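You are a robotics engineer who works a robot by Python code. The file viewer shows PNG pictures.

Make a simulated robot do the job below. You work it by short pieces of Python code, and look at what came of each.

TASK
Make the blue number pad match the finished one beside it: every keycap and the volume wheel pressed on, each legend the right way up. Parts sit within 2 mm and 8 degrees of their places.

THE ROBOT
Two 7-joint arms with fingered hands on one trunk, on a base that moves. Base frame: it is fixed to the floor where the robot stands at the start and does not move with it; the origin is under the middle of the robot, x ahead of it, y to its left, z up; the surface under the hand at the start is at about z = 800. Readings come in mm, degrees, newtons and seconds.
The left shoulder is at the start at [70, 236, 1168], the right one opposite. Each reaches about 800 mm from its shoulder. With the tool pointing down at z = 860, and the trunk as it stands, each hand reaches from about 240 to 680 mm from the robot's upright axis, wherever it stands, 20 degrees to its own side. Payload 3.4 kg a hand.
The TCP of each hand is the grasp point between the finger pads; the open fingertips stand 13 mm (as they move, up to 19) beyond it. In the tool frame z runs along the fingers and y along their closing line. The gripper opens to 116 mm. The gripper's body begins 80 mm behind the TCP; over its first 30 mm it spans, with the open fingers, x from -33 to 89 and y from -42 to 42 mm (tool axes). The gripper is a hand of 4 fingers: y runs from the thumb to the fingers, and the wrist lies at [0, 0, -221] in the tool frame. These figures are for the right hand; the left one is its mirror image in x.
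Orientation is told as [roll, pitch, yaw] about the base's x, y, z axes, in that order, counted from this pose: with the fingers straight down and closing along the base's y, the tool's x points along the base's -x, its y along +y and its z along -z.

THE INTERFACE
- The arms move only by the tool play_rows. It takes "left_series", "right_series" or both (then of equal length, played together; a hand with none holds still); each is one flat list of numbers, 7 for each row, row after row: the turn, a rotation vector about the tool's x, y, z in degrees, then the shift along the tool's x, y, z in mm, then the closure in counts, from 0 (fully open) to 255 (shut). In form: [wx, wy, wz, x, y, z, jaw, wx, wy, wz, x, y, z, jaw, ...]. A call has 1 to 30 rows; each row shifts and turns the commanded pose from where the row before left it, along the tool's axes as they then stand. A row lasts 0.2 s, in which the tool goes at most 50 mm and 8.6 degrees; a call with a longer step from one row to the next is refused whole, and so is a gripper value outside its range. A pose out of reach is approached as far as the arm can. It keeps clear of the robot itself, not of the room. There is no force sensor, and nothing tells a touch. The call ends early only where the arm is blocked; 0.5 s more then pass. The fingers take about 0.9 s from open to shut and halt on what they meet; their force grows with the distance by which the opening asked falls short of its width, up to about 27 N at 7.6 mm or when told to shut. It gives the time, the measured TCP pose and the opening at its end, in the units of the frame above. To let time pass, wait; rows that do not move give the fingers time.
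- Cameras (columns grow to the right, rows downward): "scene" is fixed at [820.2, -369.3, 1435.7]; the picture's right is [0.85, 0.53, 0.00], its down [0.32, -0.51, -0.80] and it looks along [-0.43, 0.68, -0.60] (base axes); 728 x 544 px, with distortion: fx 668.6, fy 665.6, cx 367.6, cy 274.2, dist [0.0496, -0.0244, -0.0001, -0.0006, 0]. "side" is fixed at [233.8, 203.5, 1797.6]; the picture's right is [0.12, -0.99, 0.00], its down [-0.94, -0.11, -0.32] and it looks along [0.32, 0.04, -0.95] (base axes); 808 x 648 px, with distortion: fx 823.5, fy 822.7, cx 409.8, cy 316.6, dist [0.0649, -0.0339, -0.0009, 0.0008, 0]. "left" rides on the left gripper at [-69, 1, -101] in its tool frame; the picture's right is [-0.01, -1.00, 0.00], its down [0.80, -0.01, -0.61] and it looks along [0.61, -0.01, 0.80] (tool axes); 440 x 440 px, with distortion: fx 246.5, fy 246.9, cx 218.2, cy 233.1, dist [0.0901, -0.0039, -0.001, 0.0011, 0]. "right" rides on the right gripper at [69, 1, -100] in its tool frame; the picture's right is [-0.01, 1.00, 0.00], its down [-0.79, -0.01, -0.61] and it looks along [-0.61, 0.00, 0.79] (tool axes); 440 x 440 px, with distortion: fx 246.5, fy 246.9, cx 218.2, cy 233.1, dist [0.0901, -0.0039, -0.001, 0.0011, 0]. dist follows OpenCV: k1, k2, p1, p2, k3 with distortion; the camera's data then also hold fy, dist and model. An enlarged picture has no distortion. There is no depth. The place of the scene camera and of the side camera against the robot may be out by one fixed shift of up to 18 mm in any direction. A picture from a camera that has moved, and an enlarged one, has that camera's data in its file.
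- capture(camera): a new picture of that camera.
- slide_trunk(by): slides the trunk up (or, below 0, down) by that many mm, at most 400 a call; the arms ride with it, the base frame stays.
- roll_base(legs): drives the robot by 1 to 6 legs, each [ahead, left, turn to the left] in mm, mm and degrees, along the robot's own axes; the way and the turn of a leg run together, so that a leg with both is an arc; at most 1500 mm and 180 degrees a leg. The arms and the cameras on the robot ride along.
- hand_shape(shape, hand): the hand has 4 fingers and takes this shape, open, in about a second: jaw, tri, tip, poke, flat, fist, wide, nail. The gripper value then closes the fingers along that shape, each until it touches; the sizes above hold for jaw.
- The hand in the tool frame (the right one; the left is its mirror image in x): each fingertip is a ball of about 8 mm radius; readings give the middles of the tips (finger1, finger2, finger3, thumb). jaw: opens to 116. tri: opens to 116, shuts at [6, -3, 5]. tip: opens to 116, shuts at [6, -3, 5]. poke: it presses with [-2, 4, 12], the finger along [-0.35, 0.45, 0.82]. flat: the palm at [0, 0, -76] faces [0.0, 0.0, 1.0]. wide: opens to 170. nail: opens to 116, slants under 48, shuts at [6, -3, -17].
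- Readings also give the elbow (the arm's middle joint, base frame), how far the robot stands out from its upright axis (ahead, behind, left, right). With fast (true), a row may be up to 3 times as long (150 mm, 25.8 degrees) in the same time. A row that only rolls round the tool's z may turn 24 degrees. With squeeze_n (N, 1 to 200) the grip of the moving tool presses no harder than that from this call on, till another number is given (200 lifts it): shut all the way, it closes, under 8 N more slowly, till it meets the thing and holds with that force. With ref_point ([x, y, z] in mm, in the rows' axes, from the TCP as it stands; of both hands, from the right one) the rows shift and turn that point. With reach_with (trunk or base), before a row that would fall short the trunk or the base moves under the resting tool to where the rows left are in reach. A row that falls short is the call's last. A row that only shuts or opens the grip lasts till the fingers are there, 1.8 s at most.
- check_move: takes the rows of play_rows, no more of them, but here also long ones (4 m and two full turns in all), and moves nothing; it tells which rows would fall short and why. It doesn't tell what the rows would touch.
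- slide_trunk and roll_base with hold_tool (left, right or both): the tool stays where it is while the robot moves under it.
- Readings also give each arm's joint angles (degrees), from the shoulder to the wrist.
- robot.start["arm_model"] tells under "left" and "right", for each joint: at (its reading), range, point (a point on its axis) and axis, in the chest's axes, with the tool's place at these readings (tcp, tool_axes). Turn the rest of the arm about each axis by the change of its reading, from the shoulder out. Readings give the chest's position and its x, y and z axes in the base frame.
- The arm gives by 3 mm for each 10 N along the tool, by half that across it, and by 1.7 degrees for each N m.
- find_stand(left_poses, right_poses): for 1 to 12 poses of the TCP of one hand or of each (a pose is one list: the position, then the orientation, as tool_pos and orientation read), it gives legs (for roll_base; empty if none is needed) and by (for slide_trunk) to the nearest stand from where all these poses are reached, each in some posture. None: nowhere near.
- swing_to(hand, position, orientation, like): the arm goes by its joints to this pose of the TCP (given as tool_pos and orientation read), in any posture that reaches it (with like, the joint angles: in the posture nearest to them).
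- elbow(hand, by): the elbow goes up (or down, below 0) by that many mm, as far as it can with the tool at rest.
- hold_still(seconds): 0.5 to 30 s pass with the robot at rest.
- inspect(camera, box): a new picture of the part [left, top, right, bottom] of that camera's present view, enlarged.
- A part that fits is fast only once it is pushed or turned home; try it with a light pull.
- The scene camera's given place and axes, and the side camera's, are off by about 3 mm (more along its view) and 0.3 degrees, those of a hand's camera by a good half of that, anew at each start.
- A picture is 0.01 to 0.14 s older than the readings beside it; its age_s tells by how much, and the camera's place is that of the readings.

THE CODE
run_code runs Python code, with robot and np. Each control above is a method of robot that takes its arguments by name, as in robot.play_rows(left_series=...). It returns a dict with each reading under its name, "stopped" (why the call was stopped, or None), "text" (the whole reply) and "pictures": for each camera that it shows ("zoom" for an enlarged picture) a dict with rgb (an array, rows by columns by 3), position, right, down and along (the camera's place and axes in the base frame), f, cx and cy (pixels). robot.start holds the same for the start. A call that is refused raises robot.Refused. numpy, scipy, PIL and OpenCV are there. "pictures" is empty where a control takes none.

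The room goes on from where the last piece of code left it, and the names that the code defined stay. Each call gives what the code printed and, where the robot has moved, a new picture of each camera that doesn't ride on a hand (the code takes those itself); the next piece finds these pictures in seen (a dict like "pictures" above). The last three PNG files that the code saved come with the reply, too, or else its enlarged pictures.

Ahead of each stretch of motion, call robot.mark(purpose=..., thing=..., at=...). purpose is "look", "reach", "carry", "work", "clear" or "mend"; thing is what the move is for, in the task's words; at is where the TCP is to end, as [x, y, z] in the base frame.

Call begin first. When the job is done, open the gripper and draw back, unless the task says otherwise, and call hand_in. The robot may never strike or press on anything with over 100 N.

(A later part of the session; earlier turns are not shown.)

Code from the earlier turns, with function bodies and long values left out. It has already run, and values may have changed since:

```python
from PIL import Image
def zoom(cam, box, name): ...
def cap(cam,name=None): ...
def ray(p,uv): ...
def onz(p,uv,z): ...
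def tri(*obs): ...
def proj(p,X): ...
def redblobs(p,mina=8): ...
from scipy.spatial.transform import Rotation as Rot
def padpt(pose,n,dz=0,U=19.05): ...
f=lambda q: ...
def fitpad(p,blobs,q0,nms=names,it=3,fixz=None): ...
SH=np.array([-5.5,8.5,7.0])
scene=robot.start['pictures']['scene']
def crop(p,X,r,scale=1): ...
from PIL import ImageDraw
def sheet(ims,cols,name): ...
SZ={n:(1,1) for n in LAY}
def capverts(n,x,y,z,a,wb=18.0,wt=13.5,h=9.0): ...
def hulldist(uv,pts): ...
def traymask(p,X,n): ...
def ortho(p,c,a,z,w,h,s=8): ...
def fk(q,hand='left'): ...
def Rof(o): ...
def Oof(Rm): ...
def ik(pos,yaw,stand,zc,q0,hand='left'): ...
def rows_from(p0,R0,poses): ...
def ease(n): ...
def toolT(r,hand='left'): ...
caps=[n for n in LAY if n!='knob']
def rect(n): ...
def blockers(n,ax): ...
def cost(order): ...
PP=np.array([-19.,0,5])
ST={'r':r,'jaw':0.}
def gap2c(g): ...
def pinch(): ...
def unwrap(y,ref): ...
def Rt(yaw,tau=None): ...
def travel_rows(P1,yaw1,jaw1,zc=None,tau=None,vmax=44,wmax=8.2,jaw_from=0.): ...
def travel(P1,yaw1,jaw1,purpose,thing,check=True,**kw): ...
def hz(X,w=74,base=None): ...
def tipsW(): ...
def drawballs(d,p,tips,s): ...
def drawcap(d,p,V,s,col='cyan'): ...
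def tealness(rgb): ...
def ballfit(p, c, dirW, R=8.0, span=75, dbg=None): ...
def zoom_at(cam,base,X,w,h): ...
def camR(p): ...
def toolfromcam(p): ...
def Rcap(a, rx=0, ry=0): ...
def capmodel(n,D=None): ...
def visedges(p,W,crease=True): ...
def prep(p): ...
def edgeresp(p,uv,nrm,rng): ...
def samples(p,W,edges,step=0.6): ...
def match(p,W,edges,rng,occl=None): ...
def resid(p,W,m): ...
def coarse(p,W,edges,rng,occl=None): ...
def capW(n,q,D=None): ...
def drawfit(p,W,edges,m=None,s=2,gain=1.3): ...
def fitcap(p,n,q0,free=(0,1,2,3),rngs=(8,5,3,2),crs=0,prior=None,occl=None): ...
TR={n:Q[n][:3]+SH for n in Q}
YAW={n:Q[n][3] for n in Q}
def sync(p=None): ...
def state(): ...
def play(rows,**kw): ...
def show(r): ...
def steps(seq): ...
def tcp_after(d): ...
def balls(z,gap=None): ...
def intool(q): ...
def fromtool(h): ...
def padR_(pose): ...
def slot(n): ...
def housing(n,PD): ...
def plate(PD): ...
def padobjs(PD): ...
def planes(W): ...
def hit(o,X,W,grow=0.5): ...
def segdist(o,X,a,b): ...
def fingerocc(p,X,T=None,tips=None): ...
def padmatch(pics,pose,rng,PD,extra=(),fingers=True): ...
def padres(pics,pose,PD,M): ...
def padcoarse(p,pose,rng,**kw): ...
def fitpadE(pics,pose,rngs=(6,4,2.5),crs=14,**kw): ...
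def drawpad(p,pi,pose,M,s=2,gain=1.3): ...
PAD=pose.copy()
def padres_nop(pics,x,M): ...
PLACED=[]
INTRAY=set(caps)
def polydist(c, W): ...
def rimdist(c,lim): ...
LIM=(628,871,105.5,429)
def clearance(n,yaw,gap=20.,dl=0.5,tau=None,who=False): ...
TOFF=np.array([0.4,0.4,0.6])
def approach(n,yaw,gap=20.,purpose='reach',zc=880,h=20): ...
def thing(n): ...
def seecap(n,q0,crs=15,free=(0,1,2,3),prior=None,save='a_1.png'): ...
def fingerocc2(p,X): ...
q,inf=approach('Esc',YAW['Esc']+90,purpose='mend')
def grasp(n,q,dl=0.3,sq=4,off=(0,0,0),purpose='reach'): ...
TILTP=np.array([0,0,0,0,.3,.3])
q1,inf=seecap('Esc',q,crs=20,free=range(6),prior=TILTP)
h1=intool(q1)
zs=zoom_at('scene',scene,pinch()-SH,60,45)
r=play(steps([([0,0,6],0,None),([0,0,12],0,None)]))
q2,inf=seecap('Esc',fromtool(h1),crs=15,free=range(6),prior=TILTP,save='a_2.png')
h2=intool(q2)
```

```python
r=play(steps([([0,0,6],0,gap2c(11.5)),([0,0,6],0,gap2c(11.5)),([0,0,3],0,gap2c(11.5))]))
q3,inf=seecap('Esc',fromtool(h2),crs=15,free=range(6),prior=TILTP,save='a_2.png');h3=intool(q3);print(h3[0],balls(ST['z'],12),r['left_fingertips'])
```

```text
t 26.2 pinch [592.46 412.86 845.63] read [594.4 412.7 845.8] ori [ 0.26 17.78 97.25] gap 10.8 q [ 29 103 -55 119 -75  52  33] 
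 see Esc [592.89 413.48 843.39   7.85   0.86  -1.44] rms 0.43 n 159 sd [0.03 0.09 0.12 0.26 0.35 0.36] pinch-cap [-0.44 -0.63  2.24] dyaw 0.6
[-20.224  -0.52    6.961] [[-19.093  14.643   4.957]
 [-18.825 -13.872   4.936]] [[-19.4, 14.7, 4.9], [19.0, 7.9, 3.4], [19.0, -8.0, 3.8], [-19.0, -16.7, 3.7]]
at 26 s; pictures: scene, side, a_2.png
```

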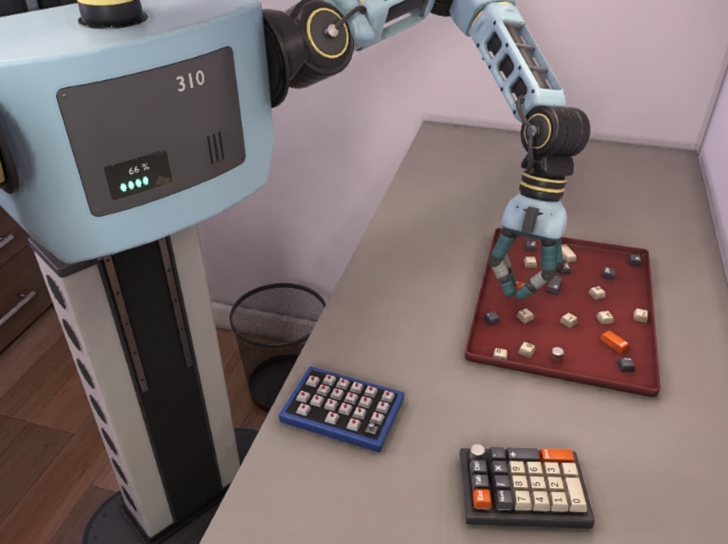

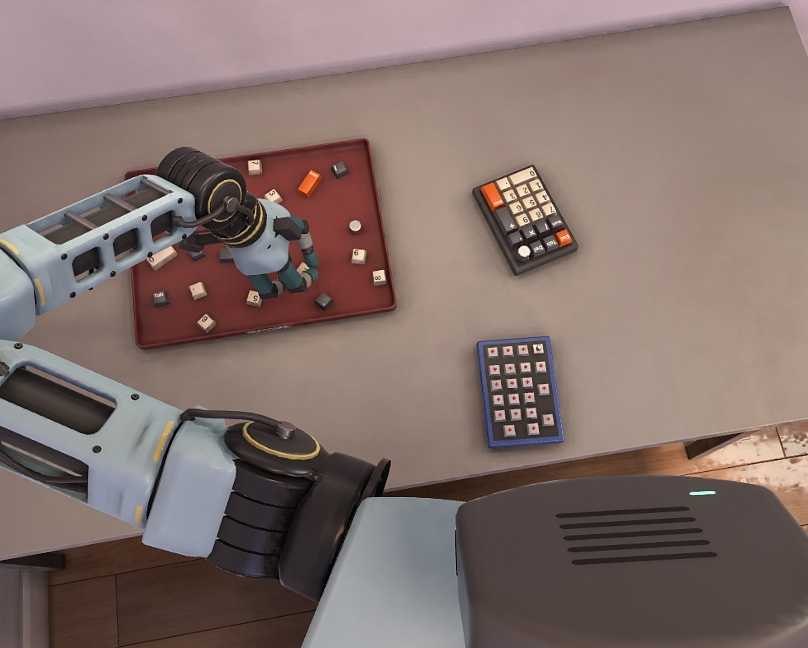

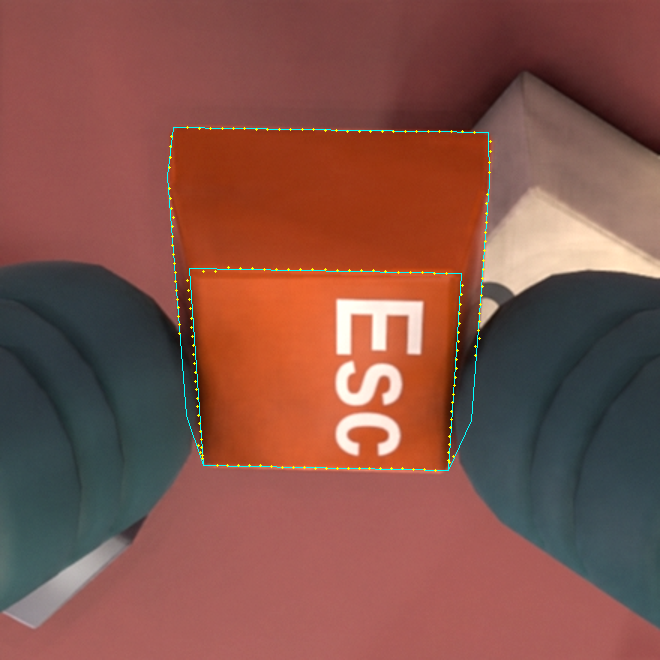

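```python
z=hz(pinch(),110,ST['pic']);b=balls(z,15);print(b,b[0,1]-b[1,1])
p,Rm=state();im=Image.fromarray(np.clip(z['rgb']*1.6,0,255).astype(np.uint8)).resize((880,880),Image.BICUBIC);d=ImageDraw.Draw(im);drawballs(d,z,p+b@Rm.T,2);im.save('a_1.png')
zs=zoom_at('scene',scene,pinch()-SH,60,45);Image.fromarray(zs['rgb']).save('a_0.png')
print(ST['r']['text'])
```

```text
[[-19.065  14.682   5.145]
 [-18.866 -15.515   4.936]] 30.19720155859568
time_s: 26.2
left_tool_pos: [596.5, 396.3, 856.4]
left_orientation: [0.2, 17.9, 97.2]
left_finger_gap: 10.8
left_shape: tip
left_fingertips: [[-19.4, 14.7, 4.9], [19.0, 7.9, 3.4], [19.0, -8.0, 3.8], [-19.0, -16.7, 3.7]]
left_joint angles: [29.1, 103.2, -55.1, 119.2, -74.9, 51.5, 33.2]
left_elbow: [350.4, 595.5, 1207.5]
right_tool_pos: [345.9, -292.5, 1050.6]
right_orientation: [-0.1, 0.1, -14.9]
right_finger_gap: 116.1
right_shape: jaw
right_fingertips: [[18.5, 65.9, 5.0], [-18.1, 65.8, 4.6], [-18.4, -66.1, 5.1], [18.9, -66.0, 5.4]]
right_joint angles: [99.3, 100.2, -74.4, 136.7, -72.5, 108.0, 129.1]
right_elbow: [73.0, -384.8, 1170.2]
left joints allow a turn about the tool's z of: [200.0, -140.0]
trunk travel left (down, up): [-672.0, 268.0]
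robot x, y, heading: [157.3, 125.5, -15.0]
stands out: [405.0, 263.0, 571.0, 576.0]
chest position: [159.9, 121.8, 1166.5]
chest axes: [[0.9665, -0.2568, -0.0011], [0.2568, 0.9665, -0.0001], [0.0011, -0.0001, 1.0]]
at 26 s; pictures: a_1.png, a_0.png
```

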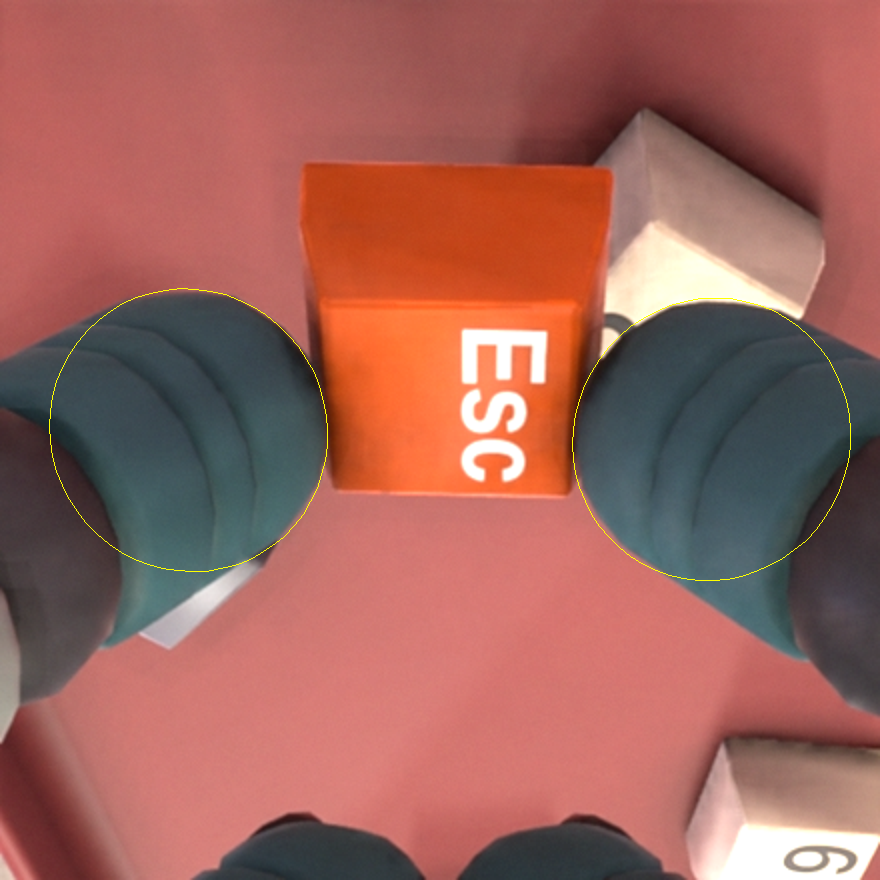

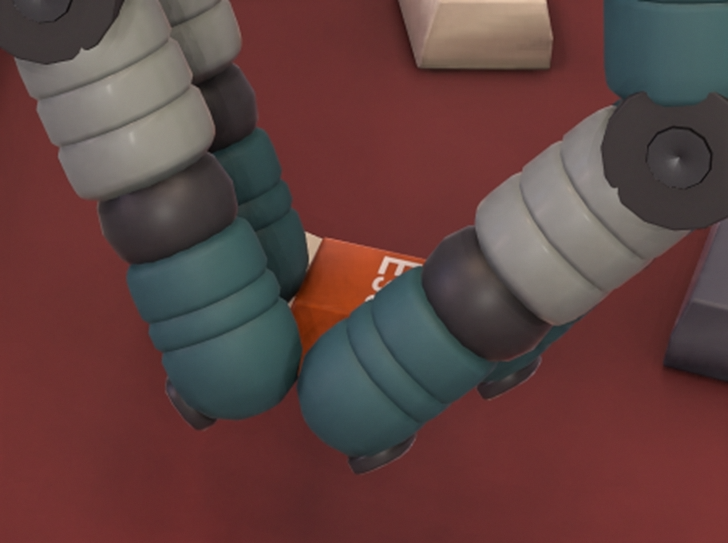

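```python
robot.mark(purpose='carry',thing='keycap Esc',at=[float(v) for v in padpt(PAD,'Esc',24)-Rt(101.25)@PP])
r=play(steps([([0,-4,3],0,255),([-2,-15,4],0,255),([-4,-25,2],.5,255),([-4,-25,1],.5,255),([-3,-20,0],.5,255),([-1,-8,0],0,255)]),squeeze_n=1)
q3,inf=seecap('Esc',fromtool(h3),crs=15,free=range(6),prior=TILTP,save='a_2.png');h4=intool(q3);print(h3[0],h4[0],balls(ST['z'],14),r['left_fingertips'])
```

```text
t 27.8 pinch [578.04 315.97 855.01] read [579.1 316.5 858.3] ori [ 0.16 17.9  98.76] gap 8.8 q [ 29  91 -47 129 -92  60  60] 
 see Esc [579.   316.94 852.76   8.78   0.59   1.22] rms 0.40 n 119 sd [0.04 0.09 0.12 0.34 0.35 0.45] pinch-cap [-0.96 -0.96  2.24] dyaw 0.0
[-20.224  -0.52    6.961] [-20.458  -1.096   6.884] [[-18.819  13.29    5.143]
 [-18.959 -15.192   4.954]] [[-18.8, 13.6, 5.4], [19.0, 7.9, 3.4], [19.0, -7.6, 4.2], [-19.2, -15.5, 5.4]]
at 28 s; pictures: scene, side, a_2.png
```

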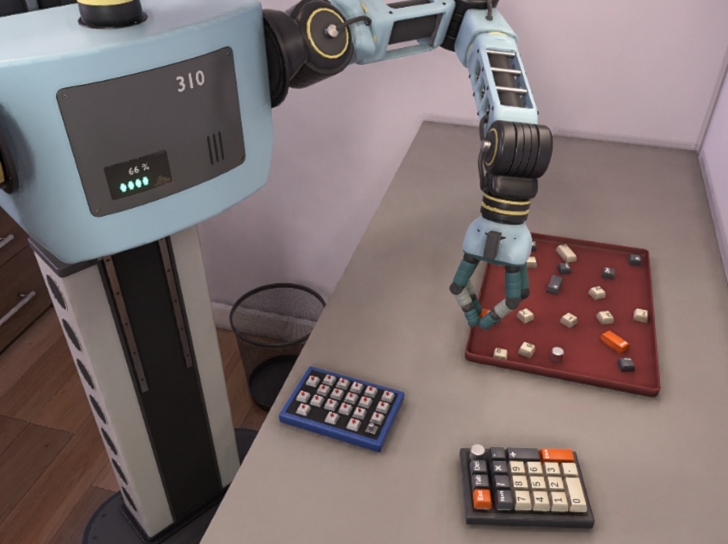

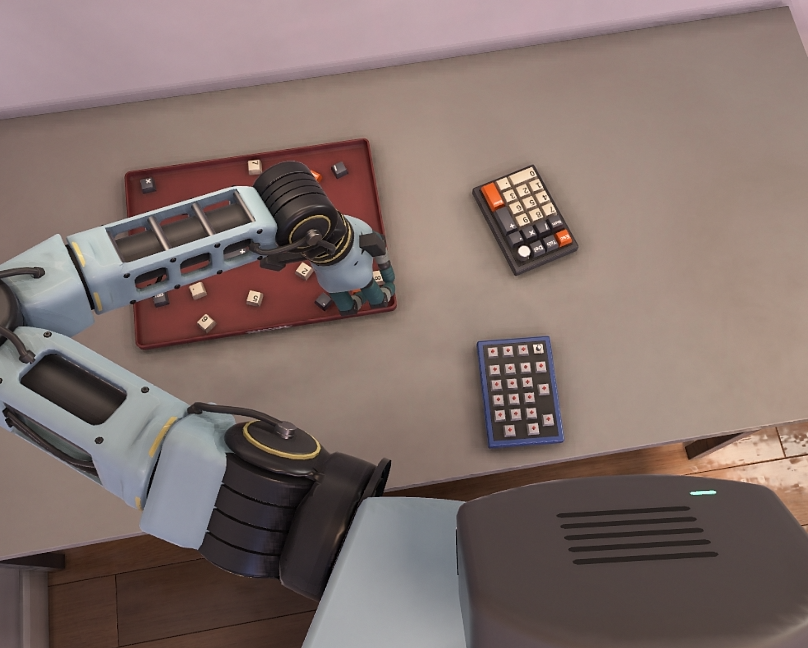

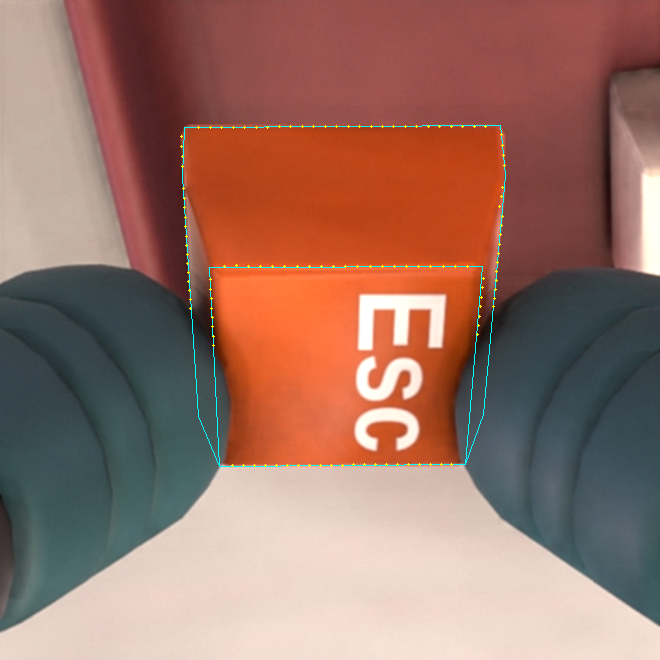

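```python
def seepad(n,extra=(),save='a_2.png',pose0=None):
    pose0=PAD if pose0 is None else pose0;b=ST['pic'];P=pinch();Rm=state()[1];fw=-Rm[:,0].copy();fw[2]=0;fw/=np.linalg.norm(fw)
    c=np.r_[P[:2],pose0[2]-3]
    pics=[hz(c,170,b),hz(c+fw*22+Rm[:,1]*20,110,b),hz(c+fw*22-Rm[:,1]*20,110,b),hz(c-fw*45,90,b)]
    pose,inf=fitpadE(pics,pose0,crs=12,extra=extra)
    print(' pad',pose.round(2),'rms %.2f'%inf['rms'],'n',inf['n'],'sd',inf['sd'].round(2))
    if save: sheet([drawpad(pics[i],i,pose,inf['M'],1.25) for i in range(4)],2,save)
    ST['pad']=pose;return pose,inf
def relerr(n,q,pose):
    d=Rcap(pose[3]).T@(np.array(q[:3])-padpt(pose,n));Rc=Rcap(*q[3:6]);db=Rcap(pose[3]).T@(np.array(q[:3])-Rc[:,2]*9-padpt(pose,n))
    return d,db,(q[3]-pose[3]+180)%360-180
r=travel(padpt(PAD,'Esc',21.5),101.25,255,'carry','keycap Esc',zc=865)
q,inf=seecap('Esc',fromtool(h4),crs=15,free=range(6),prior=TILTP);h5=intool(q);print(h5[0])
pose,inf=seepad('Esc',extra=[capW('Esc',q)]);print(relerr('Esc',q,pose))
zs=zoom_at('scene',scene,pinch()-SH-[0,0,10],70,52);Image.fromarray(zs['rgb']).save('a_0.png')
```

```text
t 30.1 pinch [527.93 145.97 847.56] read [528.4 145.2 847.9] ori [  0.17  18.01 101.15] gap 8.9 q [  40   53  -59  133 -120   82   96] 
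 see Esc [528.83 147.12 845.29  10.83   1.91   1.73] rms 0.48 n 119 sd [0.04 0.11 0.15 0.35 0.42 0.46] pinch-cap [-0.9  -1.15  2.27] dyaw -0.3
[-20.614  -1.112   6.86 ]
 pad [482.83 106.35 823.02  11.3 ] rms 0.50 n 926 sd [0.01 0.04 0.05 0.02]
(array([ 1.657,  2.397, 22.267]), array([ 1.388,  2.699, 13.276]), np.float64(-0.4752362012872595))
at 30 s; pictures: scene, side, a_1.png, a_2.png, a_0.png
```

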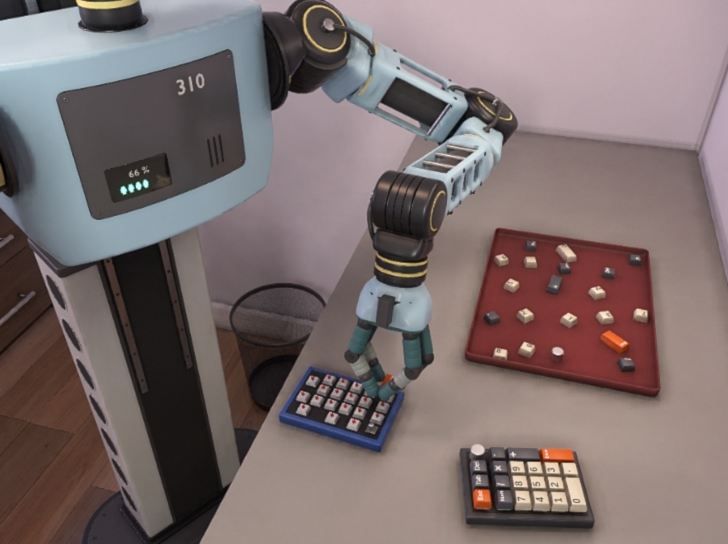

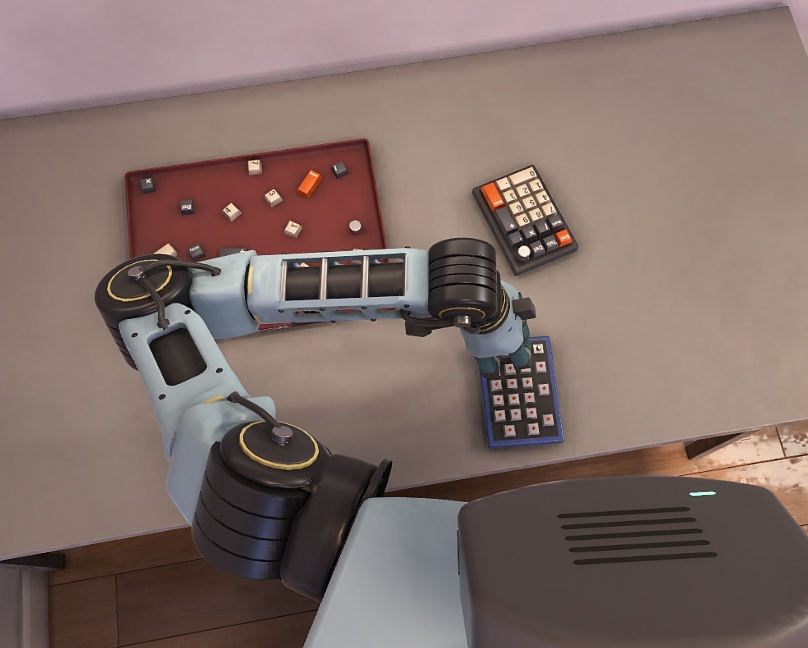

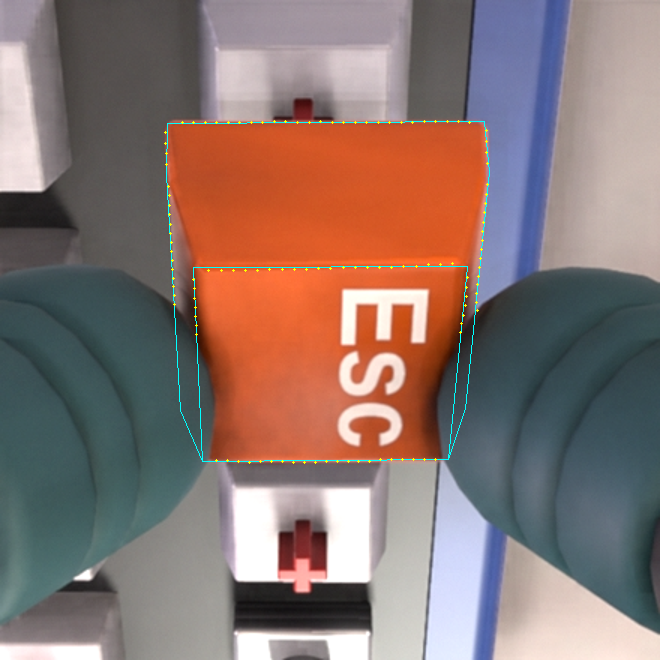

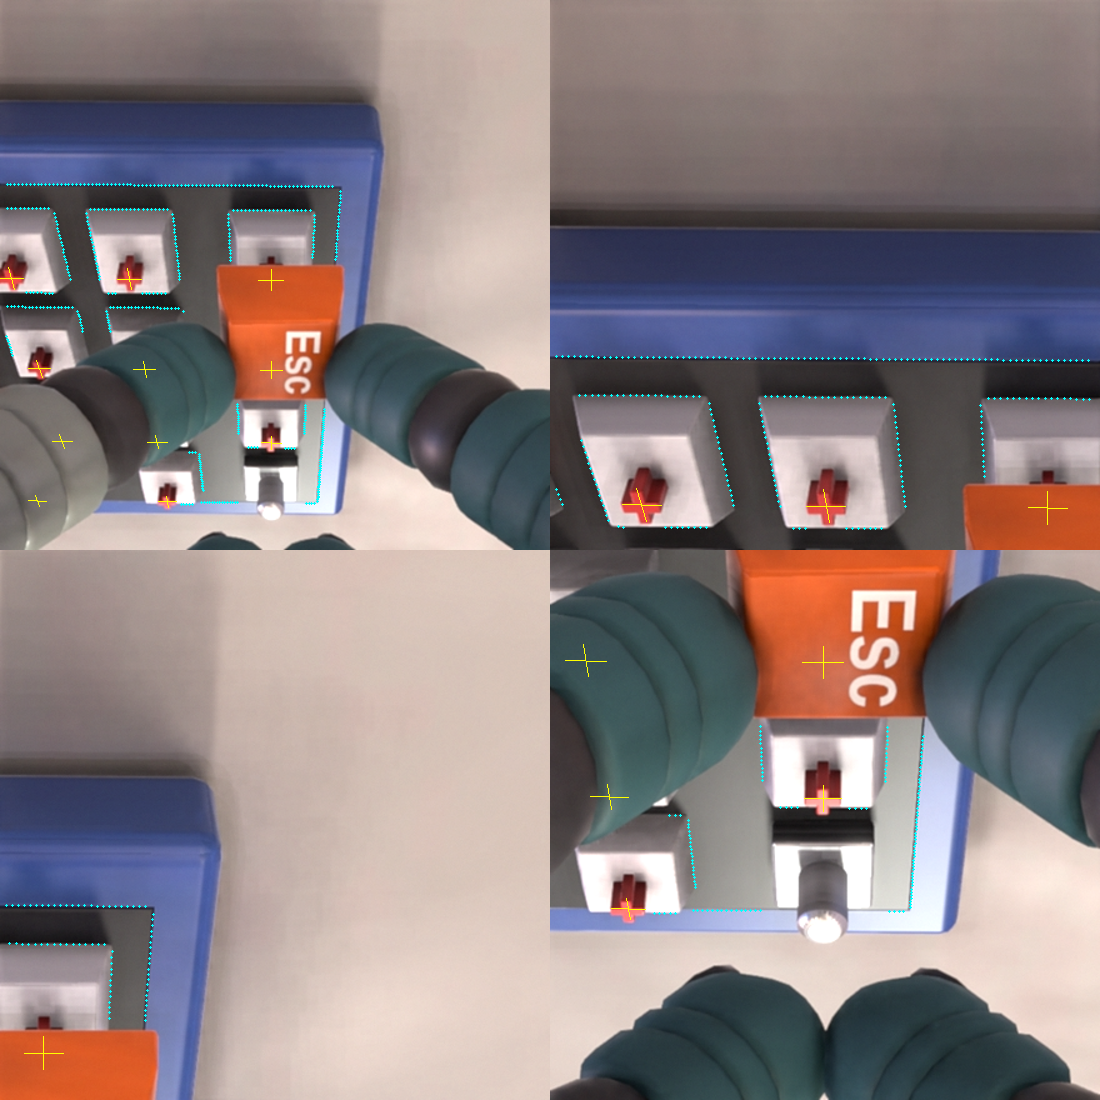

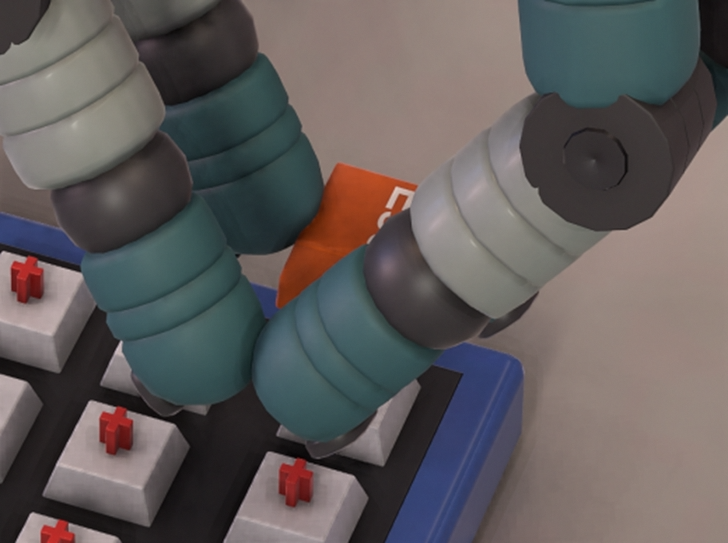

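```python
def lower(n,q,pose,h,first=True):
    d,db,ey=relerr(n,q,pose);m=.35*d+.65*db
    v=Rcap(pose[3])@np.array([-m[0],-m[1],h-d[2]])
    robot.mark(purpose='carry',thing=thing(n),at=tcp_after(v))
    return play(steps([([v[0]*.75,v[1]*.75,v[2]*.45],-ey*.75,None),([v[0]*.25,v[1]*.25,v[2]*.4],-ey*.25,None),([0,0,v[2]*.15],0,None)]))
r=lower('Esc',q,pose,11.0)
q,inf=seecap('Esc',fromtool(h5),crs=15,free=range(6),prior=TILTP);h5=intool(q);print(h5[0])
pose,inf=seepad('Esc',extra=[capW('Esc',q)],save=None);print(relerr('Esc',q,pose))
```

```text
t 31.1 pinch [526.62 143.06 835.4 ] read [527.5 143.2 836. ] ori [  0.21  17.97 101.65] gap 8.9 q [  38   52  -60  132 -122   81   96] 
 see Esc [527.53 144.22 833.11  11.44   2.31   1.76] rms 0.53 n 120 sd [0.04 0.11 0.16 0.37 0.41 0.48] pinch-cap [-0.9  -1.16  2.29] dyaw -0.2
[-20.617  -1.124   6.877]
 pad [481.51 106.04 822.49  11.3 ] rms 0.59 n 925 sd [0.01 0.05 0.05 0.03]
(array([ 1.171, -0.154, 10.621]), array([0.894, 0.208, 1.632]), np.float64(0.14301971688740878))
at 31 s; pictures: scene, side, a_1.png
```

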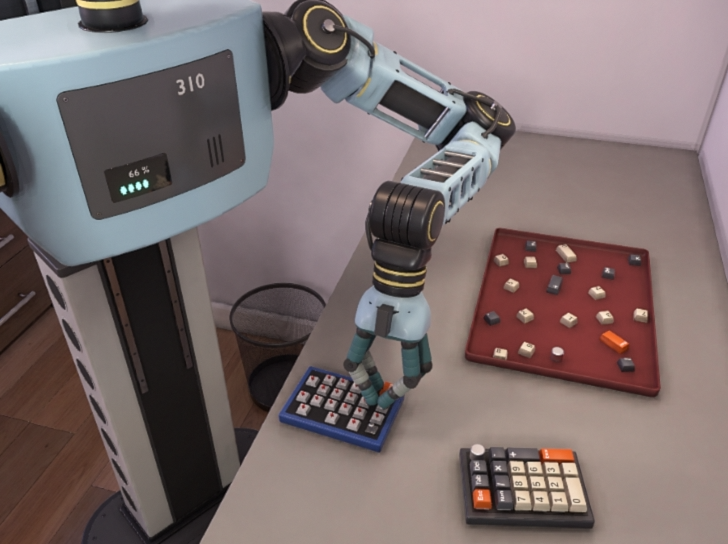

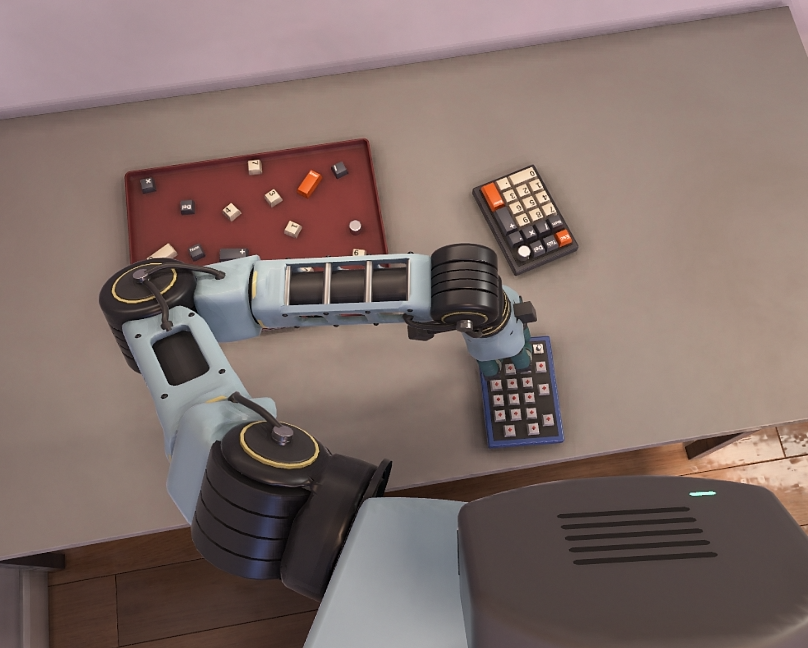

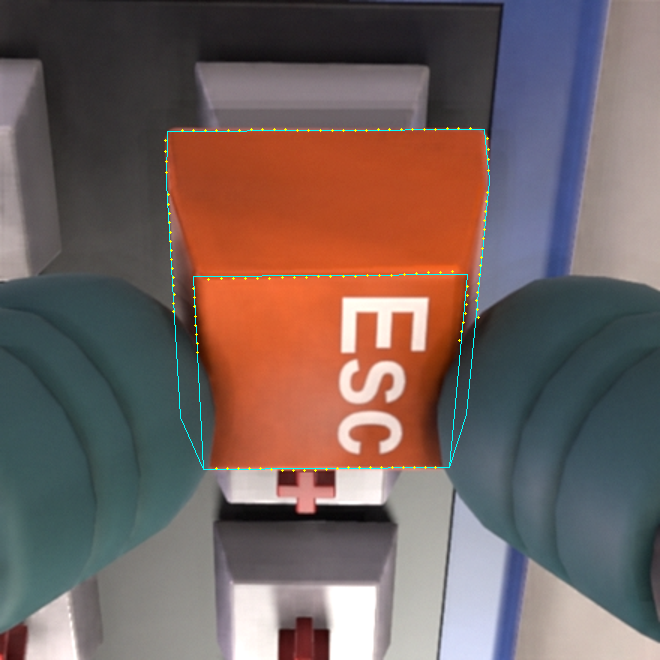

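```python
def nudge(n,q,pose,h,gain=1.0):
    d,db,ey=relerr(n,q,pose);m=(.35*d+.65*db)*gain
    v=Rcap(pose[3])@np.array([-m[0],-m[1],h-d[2]])
    robot.mark(purpose='carry',thing=thing(n),at=tcp_after(v))
    return play(steps([([v[0],v[1],v[2]*.15],0,None),([0,0,v[2]*.45],0,None),([0,0,v[2]*.4],0,None)]))
r=nudge('Esc',q,pose,8.1)
q,inf=seecap('Esc',fromtool(h5),crs=15,free=range(6),prior=TILTP);h6=intool(q);print(h5[0],h6[0])
pose,inf=seepad('Esc',extra=[capW('Esc',q)],save=None);print(relerr('Esc',q,pose),r['left_fingertips'])
zs=zoom_at('scene',scene,pinch()-SH-[0,0,10],70,52);Image.fromarray(zs['rgb']).save('a_0.png')
```

```text
t 32.1 pinch [525.76 142.12 832.97] read [526.8 142.6 833. ] ori [  0.35  17.95 101.57] gap 8.9 q [  38   52  -60  132 -123   81   96] 
 see Esc [526.66 143.28 830.7   11.62   3.65   1.59] rms 0.46 n 121 sd [0.04 0.1  0.14 0.37 0.36 0.46] pinch-cap [-0.9  -1.17  2.27] dyaw 0.0
[-20.617  -1.124   6.877] [-20.614  -1.128   6.859]
 pad [481.18 105.82 823.37  11.19] rms 0.59 n 936 sd [0.01 0.05 0.05 0.02]
(array([ 0.455, -0.655,  7.323]), array([ 0.202, -0.084, -1.655]), np.float64(0.43064082607850196)) [[-18.8, 13.6, 5.4], [19.0, 7.9, 3.4], [19.0, -7.6, 4.2], [-19.2, -15.5, 5.4]]
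at 32 s; pictures: scene, side, a_1.png, a_0.png
```

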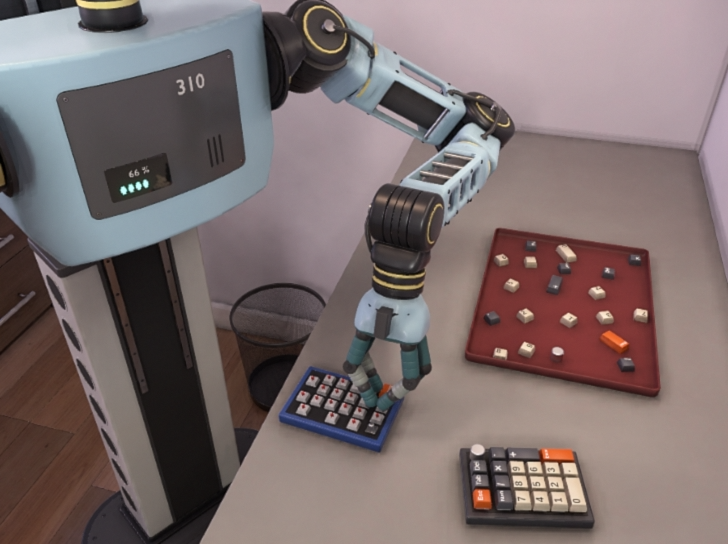

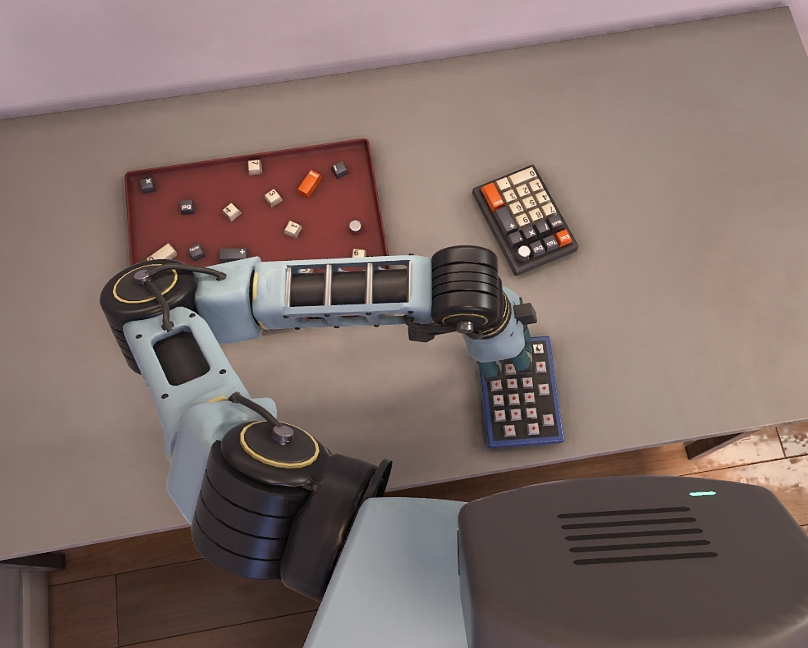

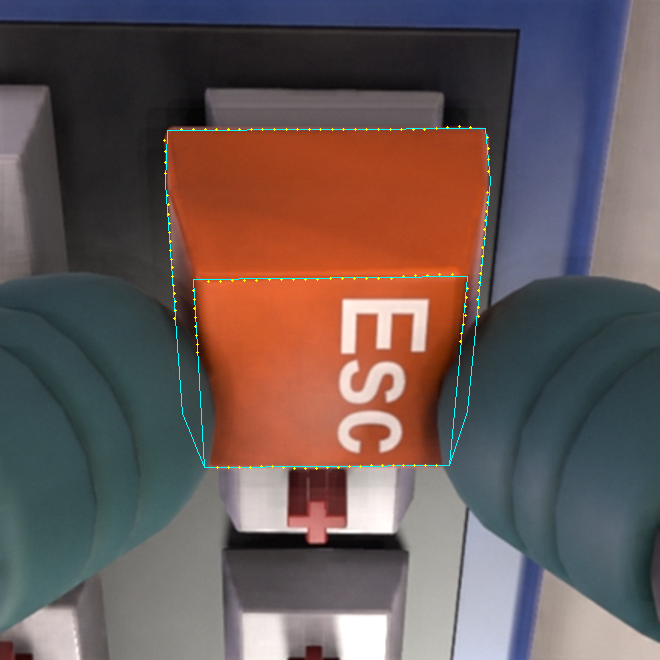

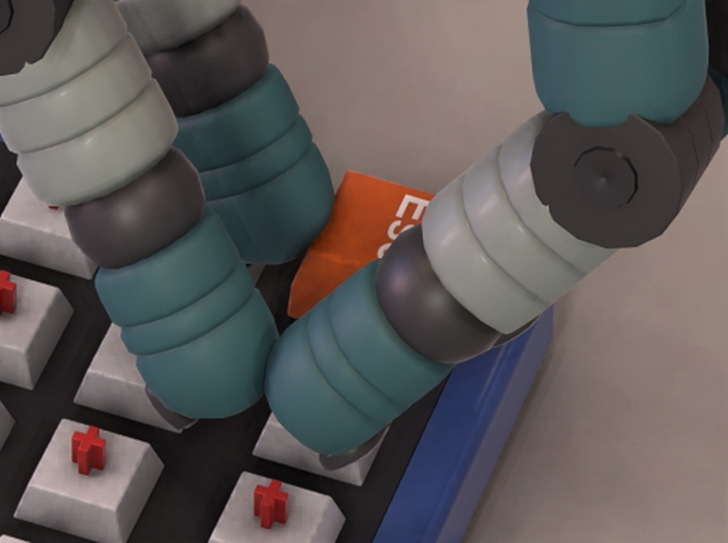

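```python
robot.mark(purpose='work',thing='keycap Esc',at=tcp_after([0,0,11]))
r=play(steps([([0,0,0],0,gap2c(19)),([0,0,4],0,None),([0,0,6],0,None)]))
q,inf=seecap('Esc',np.r_[padpt(PAD,'Esc',6.5)+(pose-PAD)[:3],11.3],crs=25,free=range(6),prior=TILTP*.5)
pose,inf=seepad('Esc',extra=[capW('Esc',q)],save=None);print(relerr('Esc',q,pose),r['left_fingertips'])
zs=zoom_at('scene',scene,pinch()-SH-[0,0,10],70,52);Image.fromarray(zs['rgb']).save('a_0.png')
```

```text
t 33.9 pinch [525.8  142.34 842.31] read [526.2 141.8 843.7] ori [  0.22  17.91 101.65] gap 0.2 q [  39   52  -60  133 -122   82   96] 
 see Esc [527.29 144.33 827.94  11.38   2.67   0.56] rms 0.39 n 135 sd [0.05 0.11 0.16 0.15 0.49 0.4 ] pinch-cap [-1.49 -1.99 14.37] dyaw -0.3
 pad [482.43 106.58 822.79  11.24] rms 0.49 n 756 sd [0.02 0.05 0.07 0.03]
(array([-0.078, -0.293,  5.152]), array([-0.166,  0.126, -3.838]), np.float64(0.13380965736669737)) [[-19.0, 6.3, 4.1], [18.9, 6.5, 5.1], [18.7, -6.9, 5.5], [-19.1, -8.0, 4.2]]
at 34 s; pictures: scene, side, a_1.png, a_0.png
```

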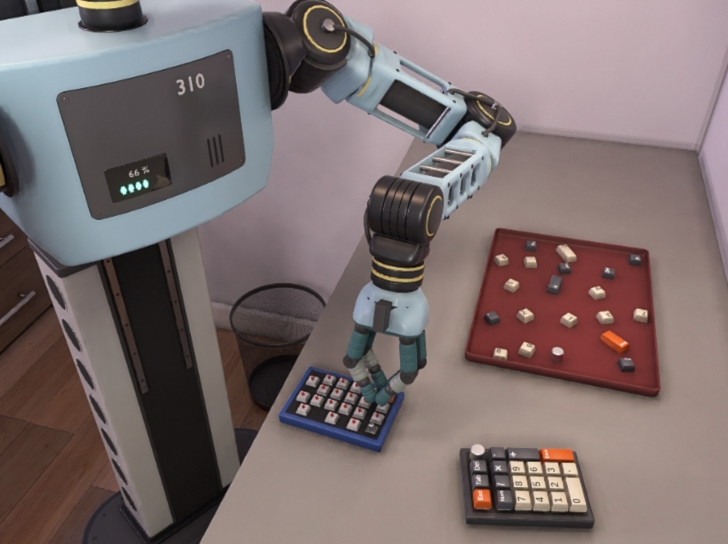

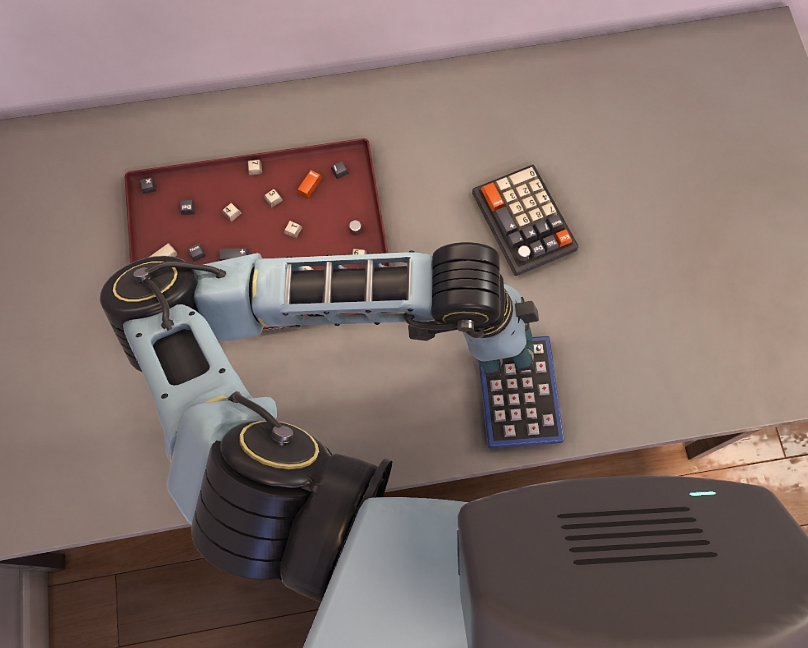

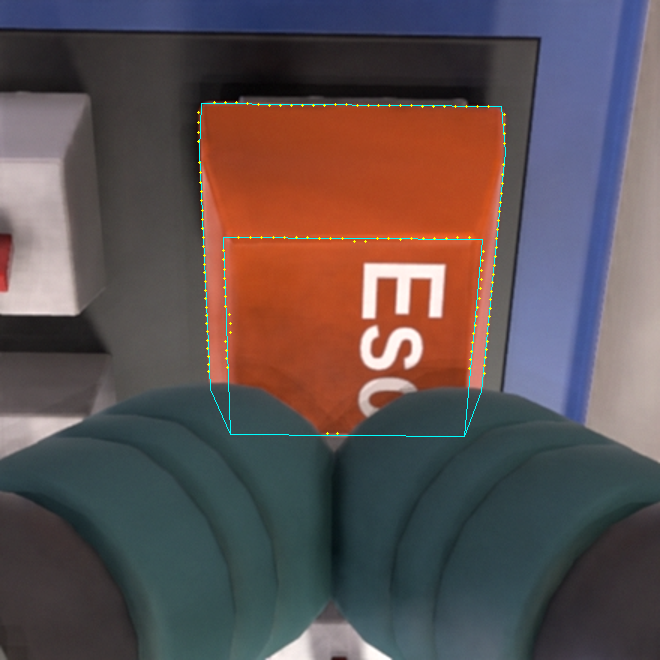

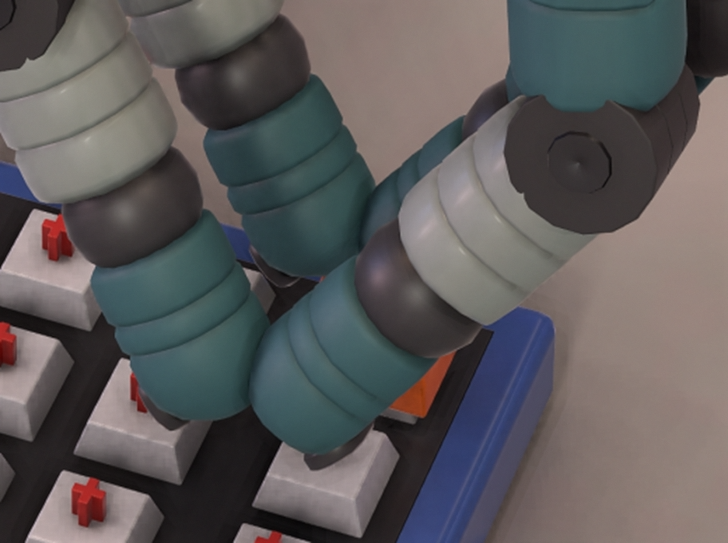

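```python
def steps(seq):
    p,Rm=state();P=p+Rm@PP;Rn=Rm;poses=[];jw=ST['jaw']
    for d,dy,j in seq:
        jw=jw if j is None else j
        P=P+np.array(d,float);Rn=Rot.from_euler('z',dy,degrees=True).as_matrix()@Rn;poses.append((P-Rn@PP,Rn,jw))
    return rows_from(p,Rm,poses)
v=padpt(pose,'Esc',5.2+8)-pinch();print(v);rel0=pinch()-pose[:3]
robot.mark(purpose='work',thing='keycap Esc',at=tcp_after(v+[0,0,-6]))
r=play(steps([([v[0],v[1],-3],0,255),([0,0,v[2]+3],0,None),([0,0,-3],0,None),([0,0,-3],0,None)]),squeeze_n=12)
q,inf=seecap('Esc',np.r_[padpt(pose,'Esc',5.2),11.3],crs=25,free=range(4))
pose,inf=seepad('Esc',extra=[capW('Esc',q)],save=None);print(relerr('Esc',q,pose),r['left_fingertips'],'moved',pinch()-pose[:3]-rel0,'asked',v+[0,0,-6])
zs=zoom_at('scene',scene,pinch()-SH-[0,0,10],70,52);Image.fromarray(zs['rgb']).save('a_0.png')
```

```text
[ 1.51   2.294 -6.321]
t 35.1 pinch [527.67 144.81 837.98] read [527.2 144.  838.7] ori [  0.13  17.74 101.62] gap 0.2 q [  39   52  -60  132 -122   81   95] 
 see Esc [527.26 146.44 829.58  10.96   0.     0.  ] rms 0.47 n 90 sd [0.03 0.11 0.17 0.21] pinch-cap [ 0.41 -1.62  8.41] dyaw -0.7
 pad [482.54 107.04 823.18  11.24] rms 0.48 n 640 sd [0.02 0.05 0.06 0.03]
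(array([0.11 , 1.344, 6.398]), array([ 0.11 ,  1.344, -2.602]), np.float64(-0.28144693018765565)) [[-19.2, 4.2, 3.8], [19.7, 5.6, 5.1], [18.8, -4.5, 5.1], [-18.2, -6.1, 4.4]] moved [ 1.762  2.009 -4.714] asked [  1.51    2.294 -12.321]
at 35 s; pictures: scene, side, a_1.png, a_0.png
```

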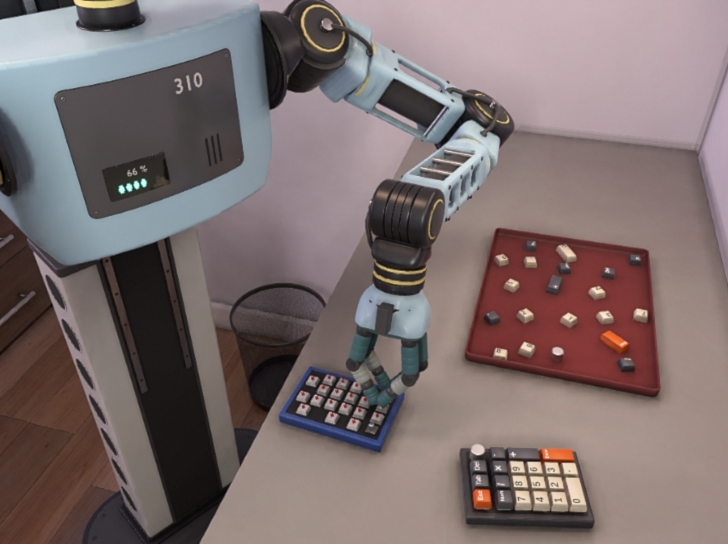

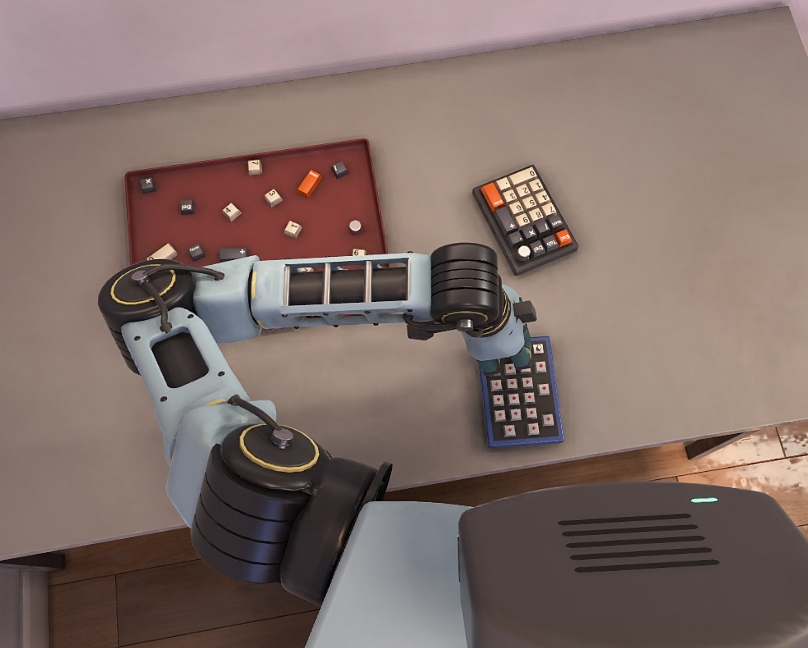

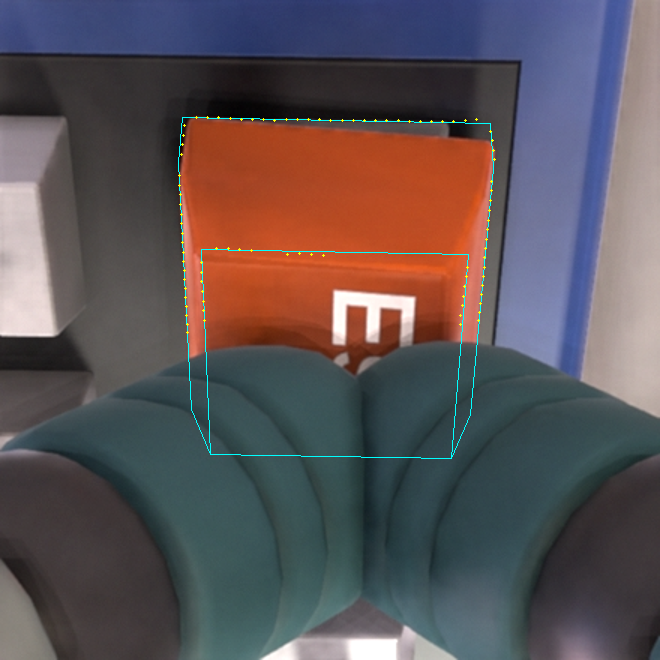

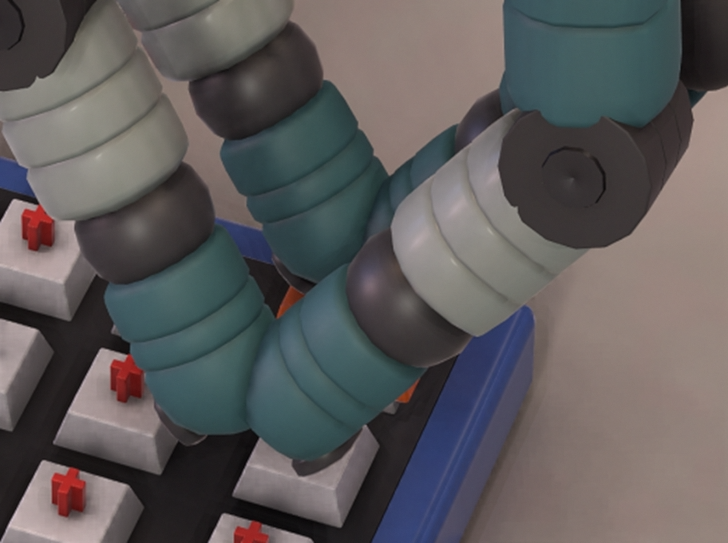

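```python
robot.mark(purpose='clear',thing='keycap Esc',at=tcp_after([0,0,12]))
r=play(steps([([0,0,8],0,None),([0,0,7],0,None),([0,0,5],0,gap2c(20.5))]))
q,inf=seecap('Esc',np.r_[padpt(pose,'Esc',5.2),11.3],crs=25,free=range(6),prior=TILTP*.2)
pose,inf=seepad('Esc',extra=[capW('Esc',q)],save=None);print(relerr('Esc',q,pose),r['left_fingertips'])
zs=zoom_at('scene',scene,padpt(pose,'Esc')-SH,70,52);Image.fromarray(zs['rgb']).save('a_0.png')
```

```text
t 36.3 pinch [528.28 145.02 849.68] read [529.9 143.6 851.2] ori [  0.04  18.03 101.59] gap 19.4 q [  40   52  -58  133 -121   83   96] 
 see Esc [526.72 144.46 827.98  10.55   3.42  -0.03] rms 0.42 n 184 sd [0.04 0.1  0.15 0.15 0.49 0.32] pinch-cap [ 1.56  0.56 21.7 ] dyaw -1.0
 pad [481.88 106.29 822.42  11.26] rms 0.53 n 1107 sd [0.01 0.04 0.05 0.02]
(array([-0.006,  0.102,  5.564]), array([ 0.005,  0.638, -3.42 ]), np.float64(-0.711586722796028)) [[-19.1, 17.0, 5.4], [19.5, 17.2, 5.0], [18.8, -17.0, 3.4], [-19.8, -17.8, 5.5]]
at 36 s; pictures: scene, side, a_1.png, a_0.png
```

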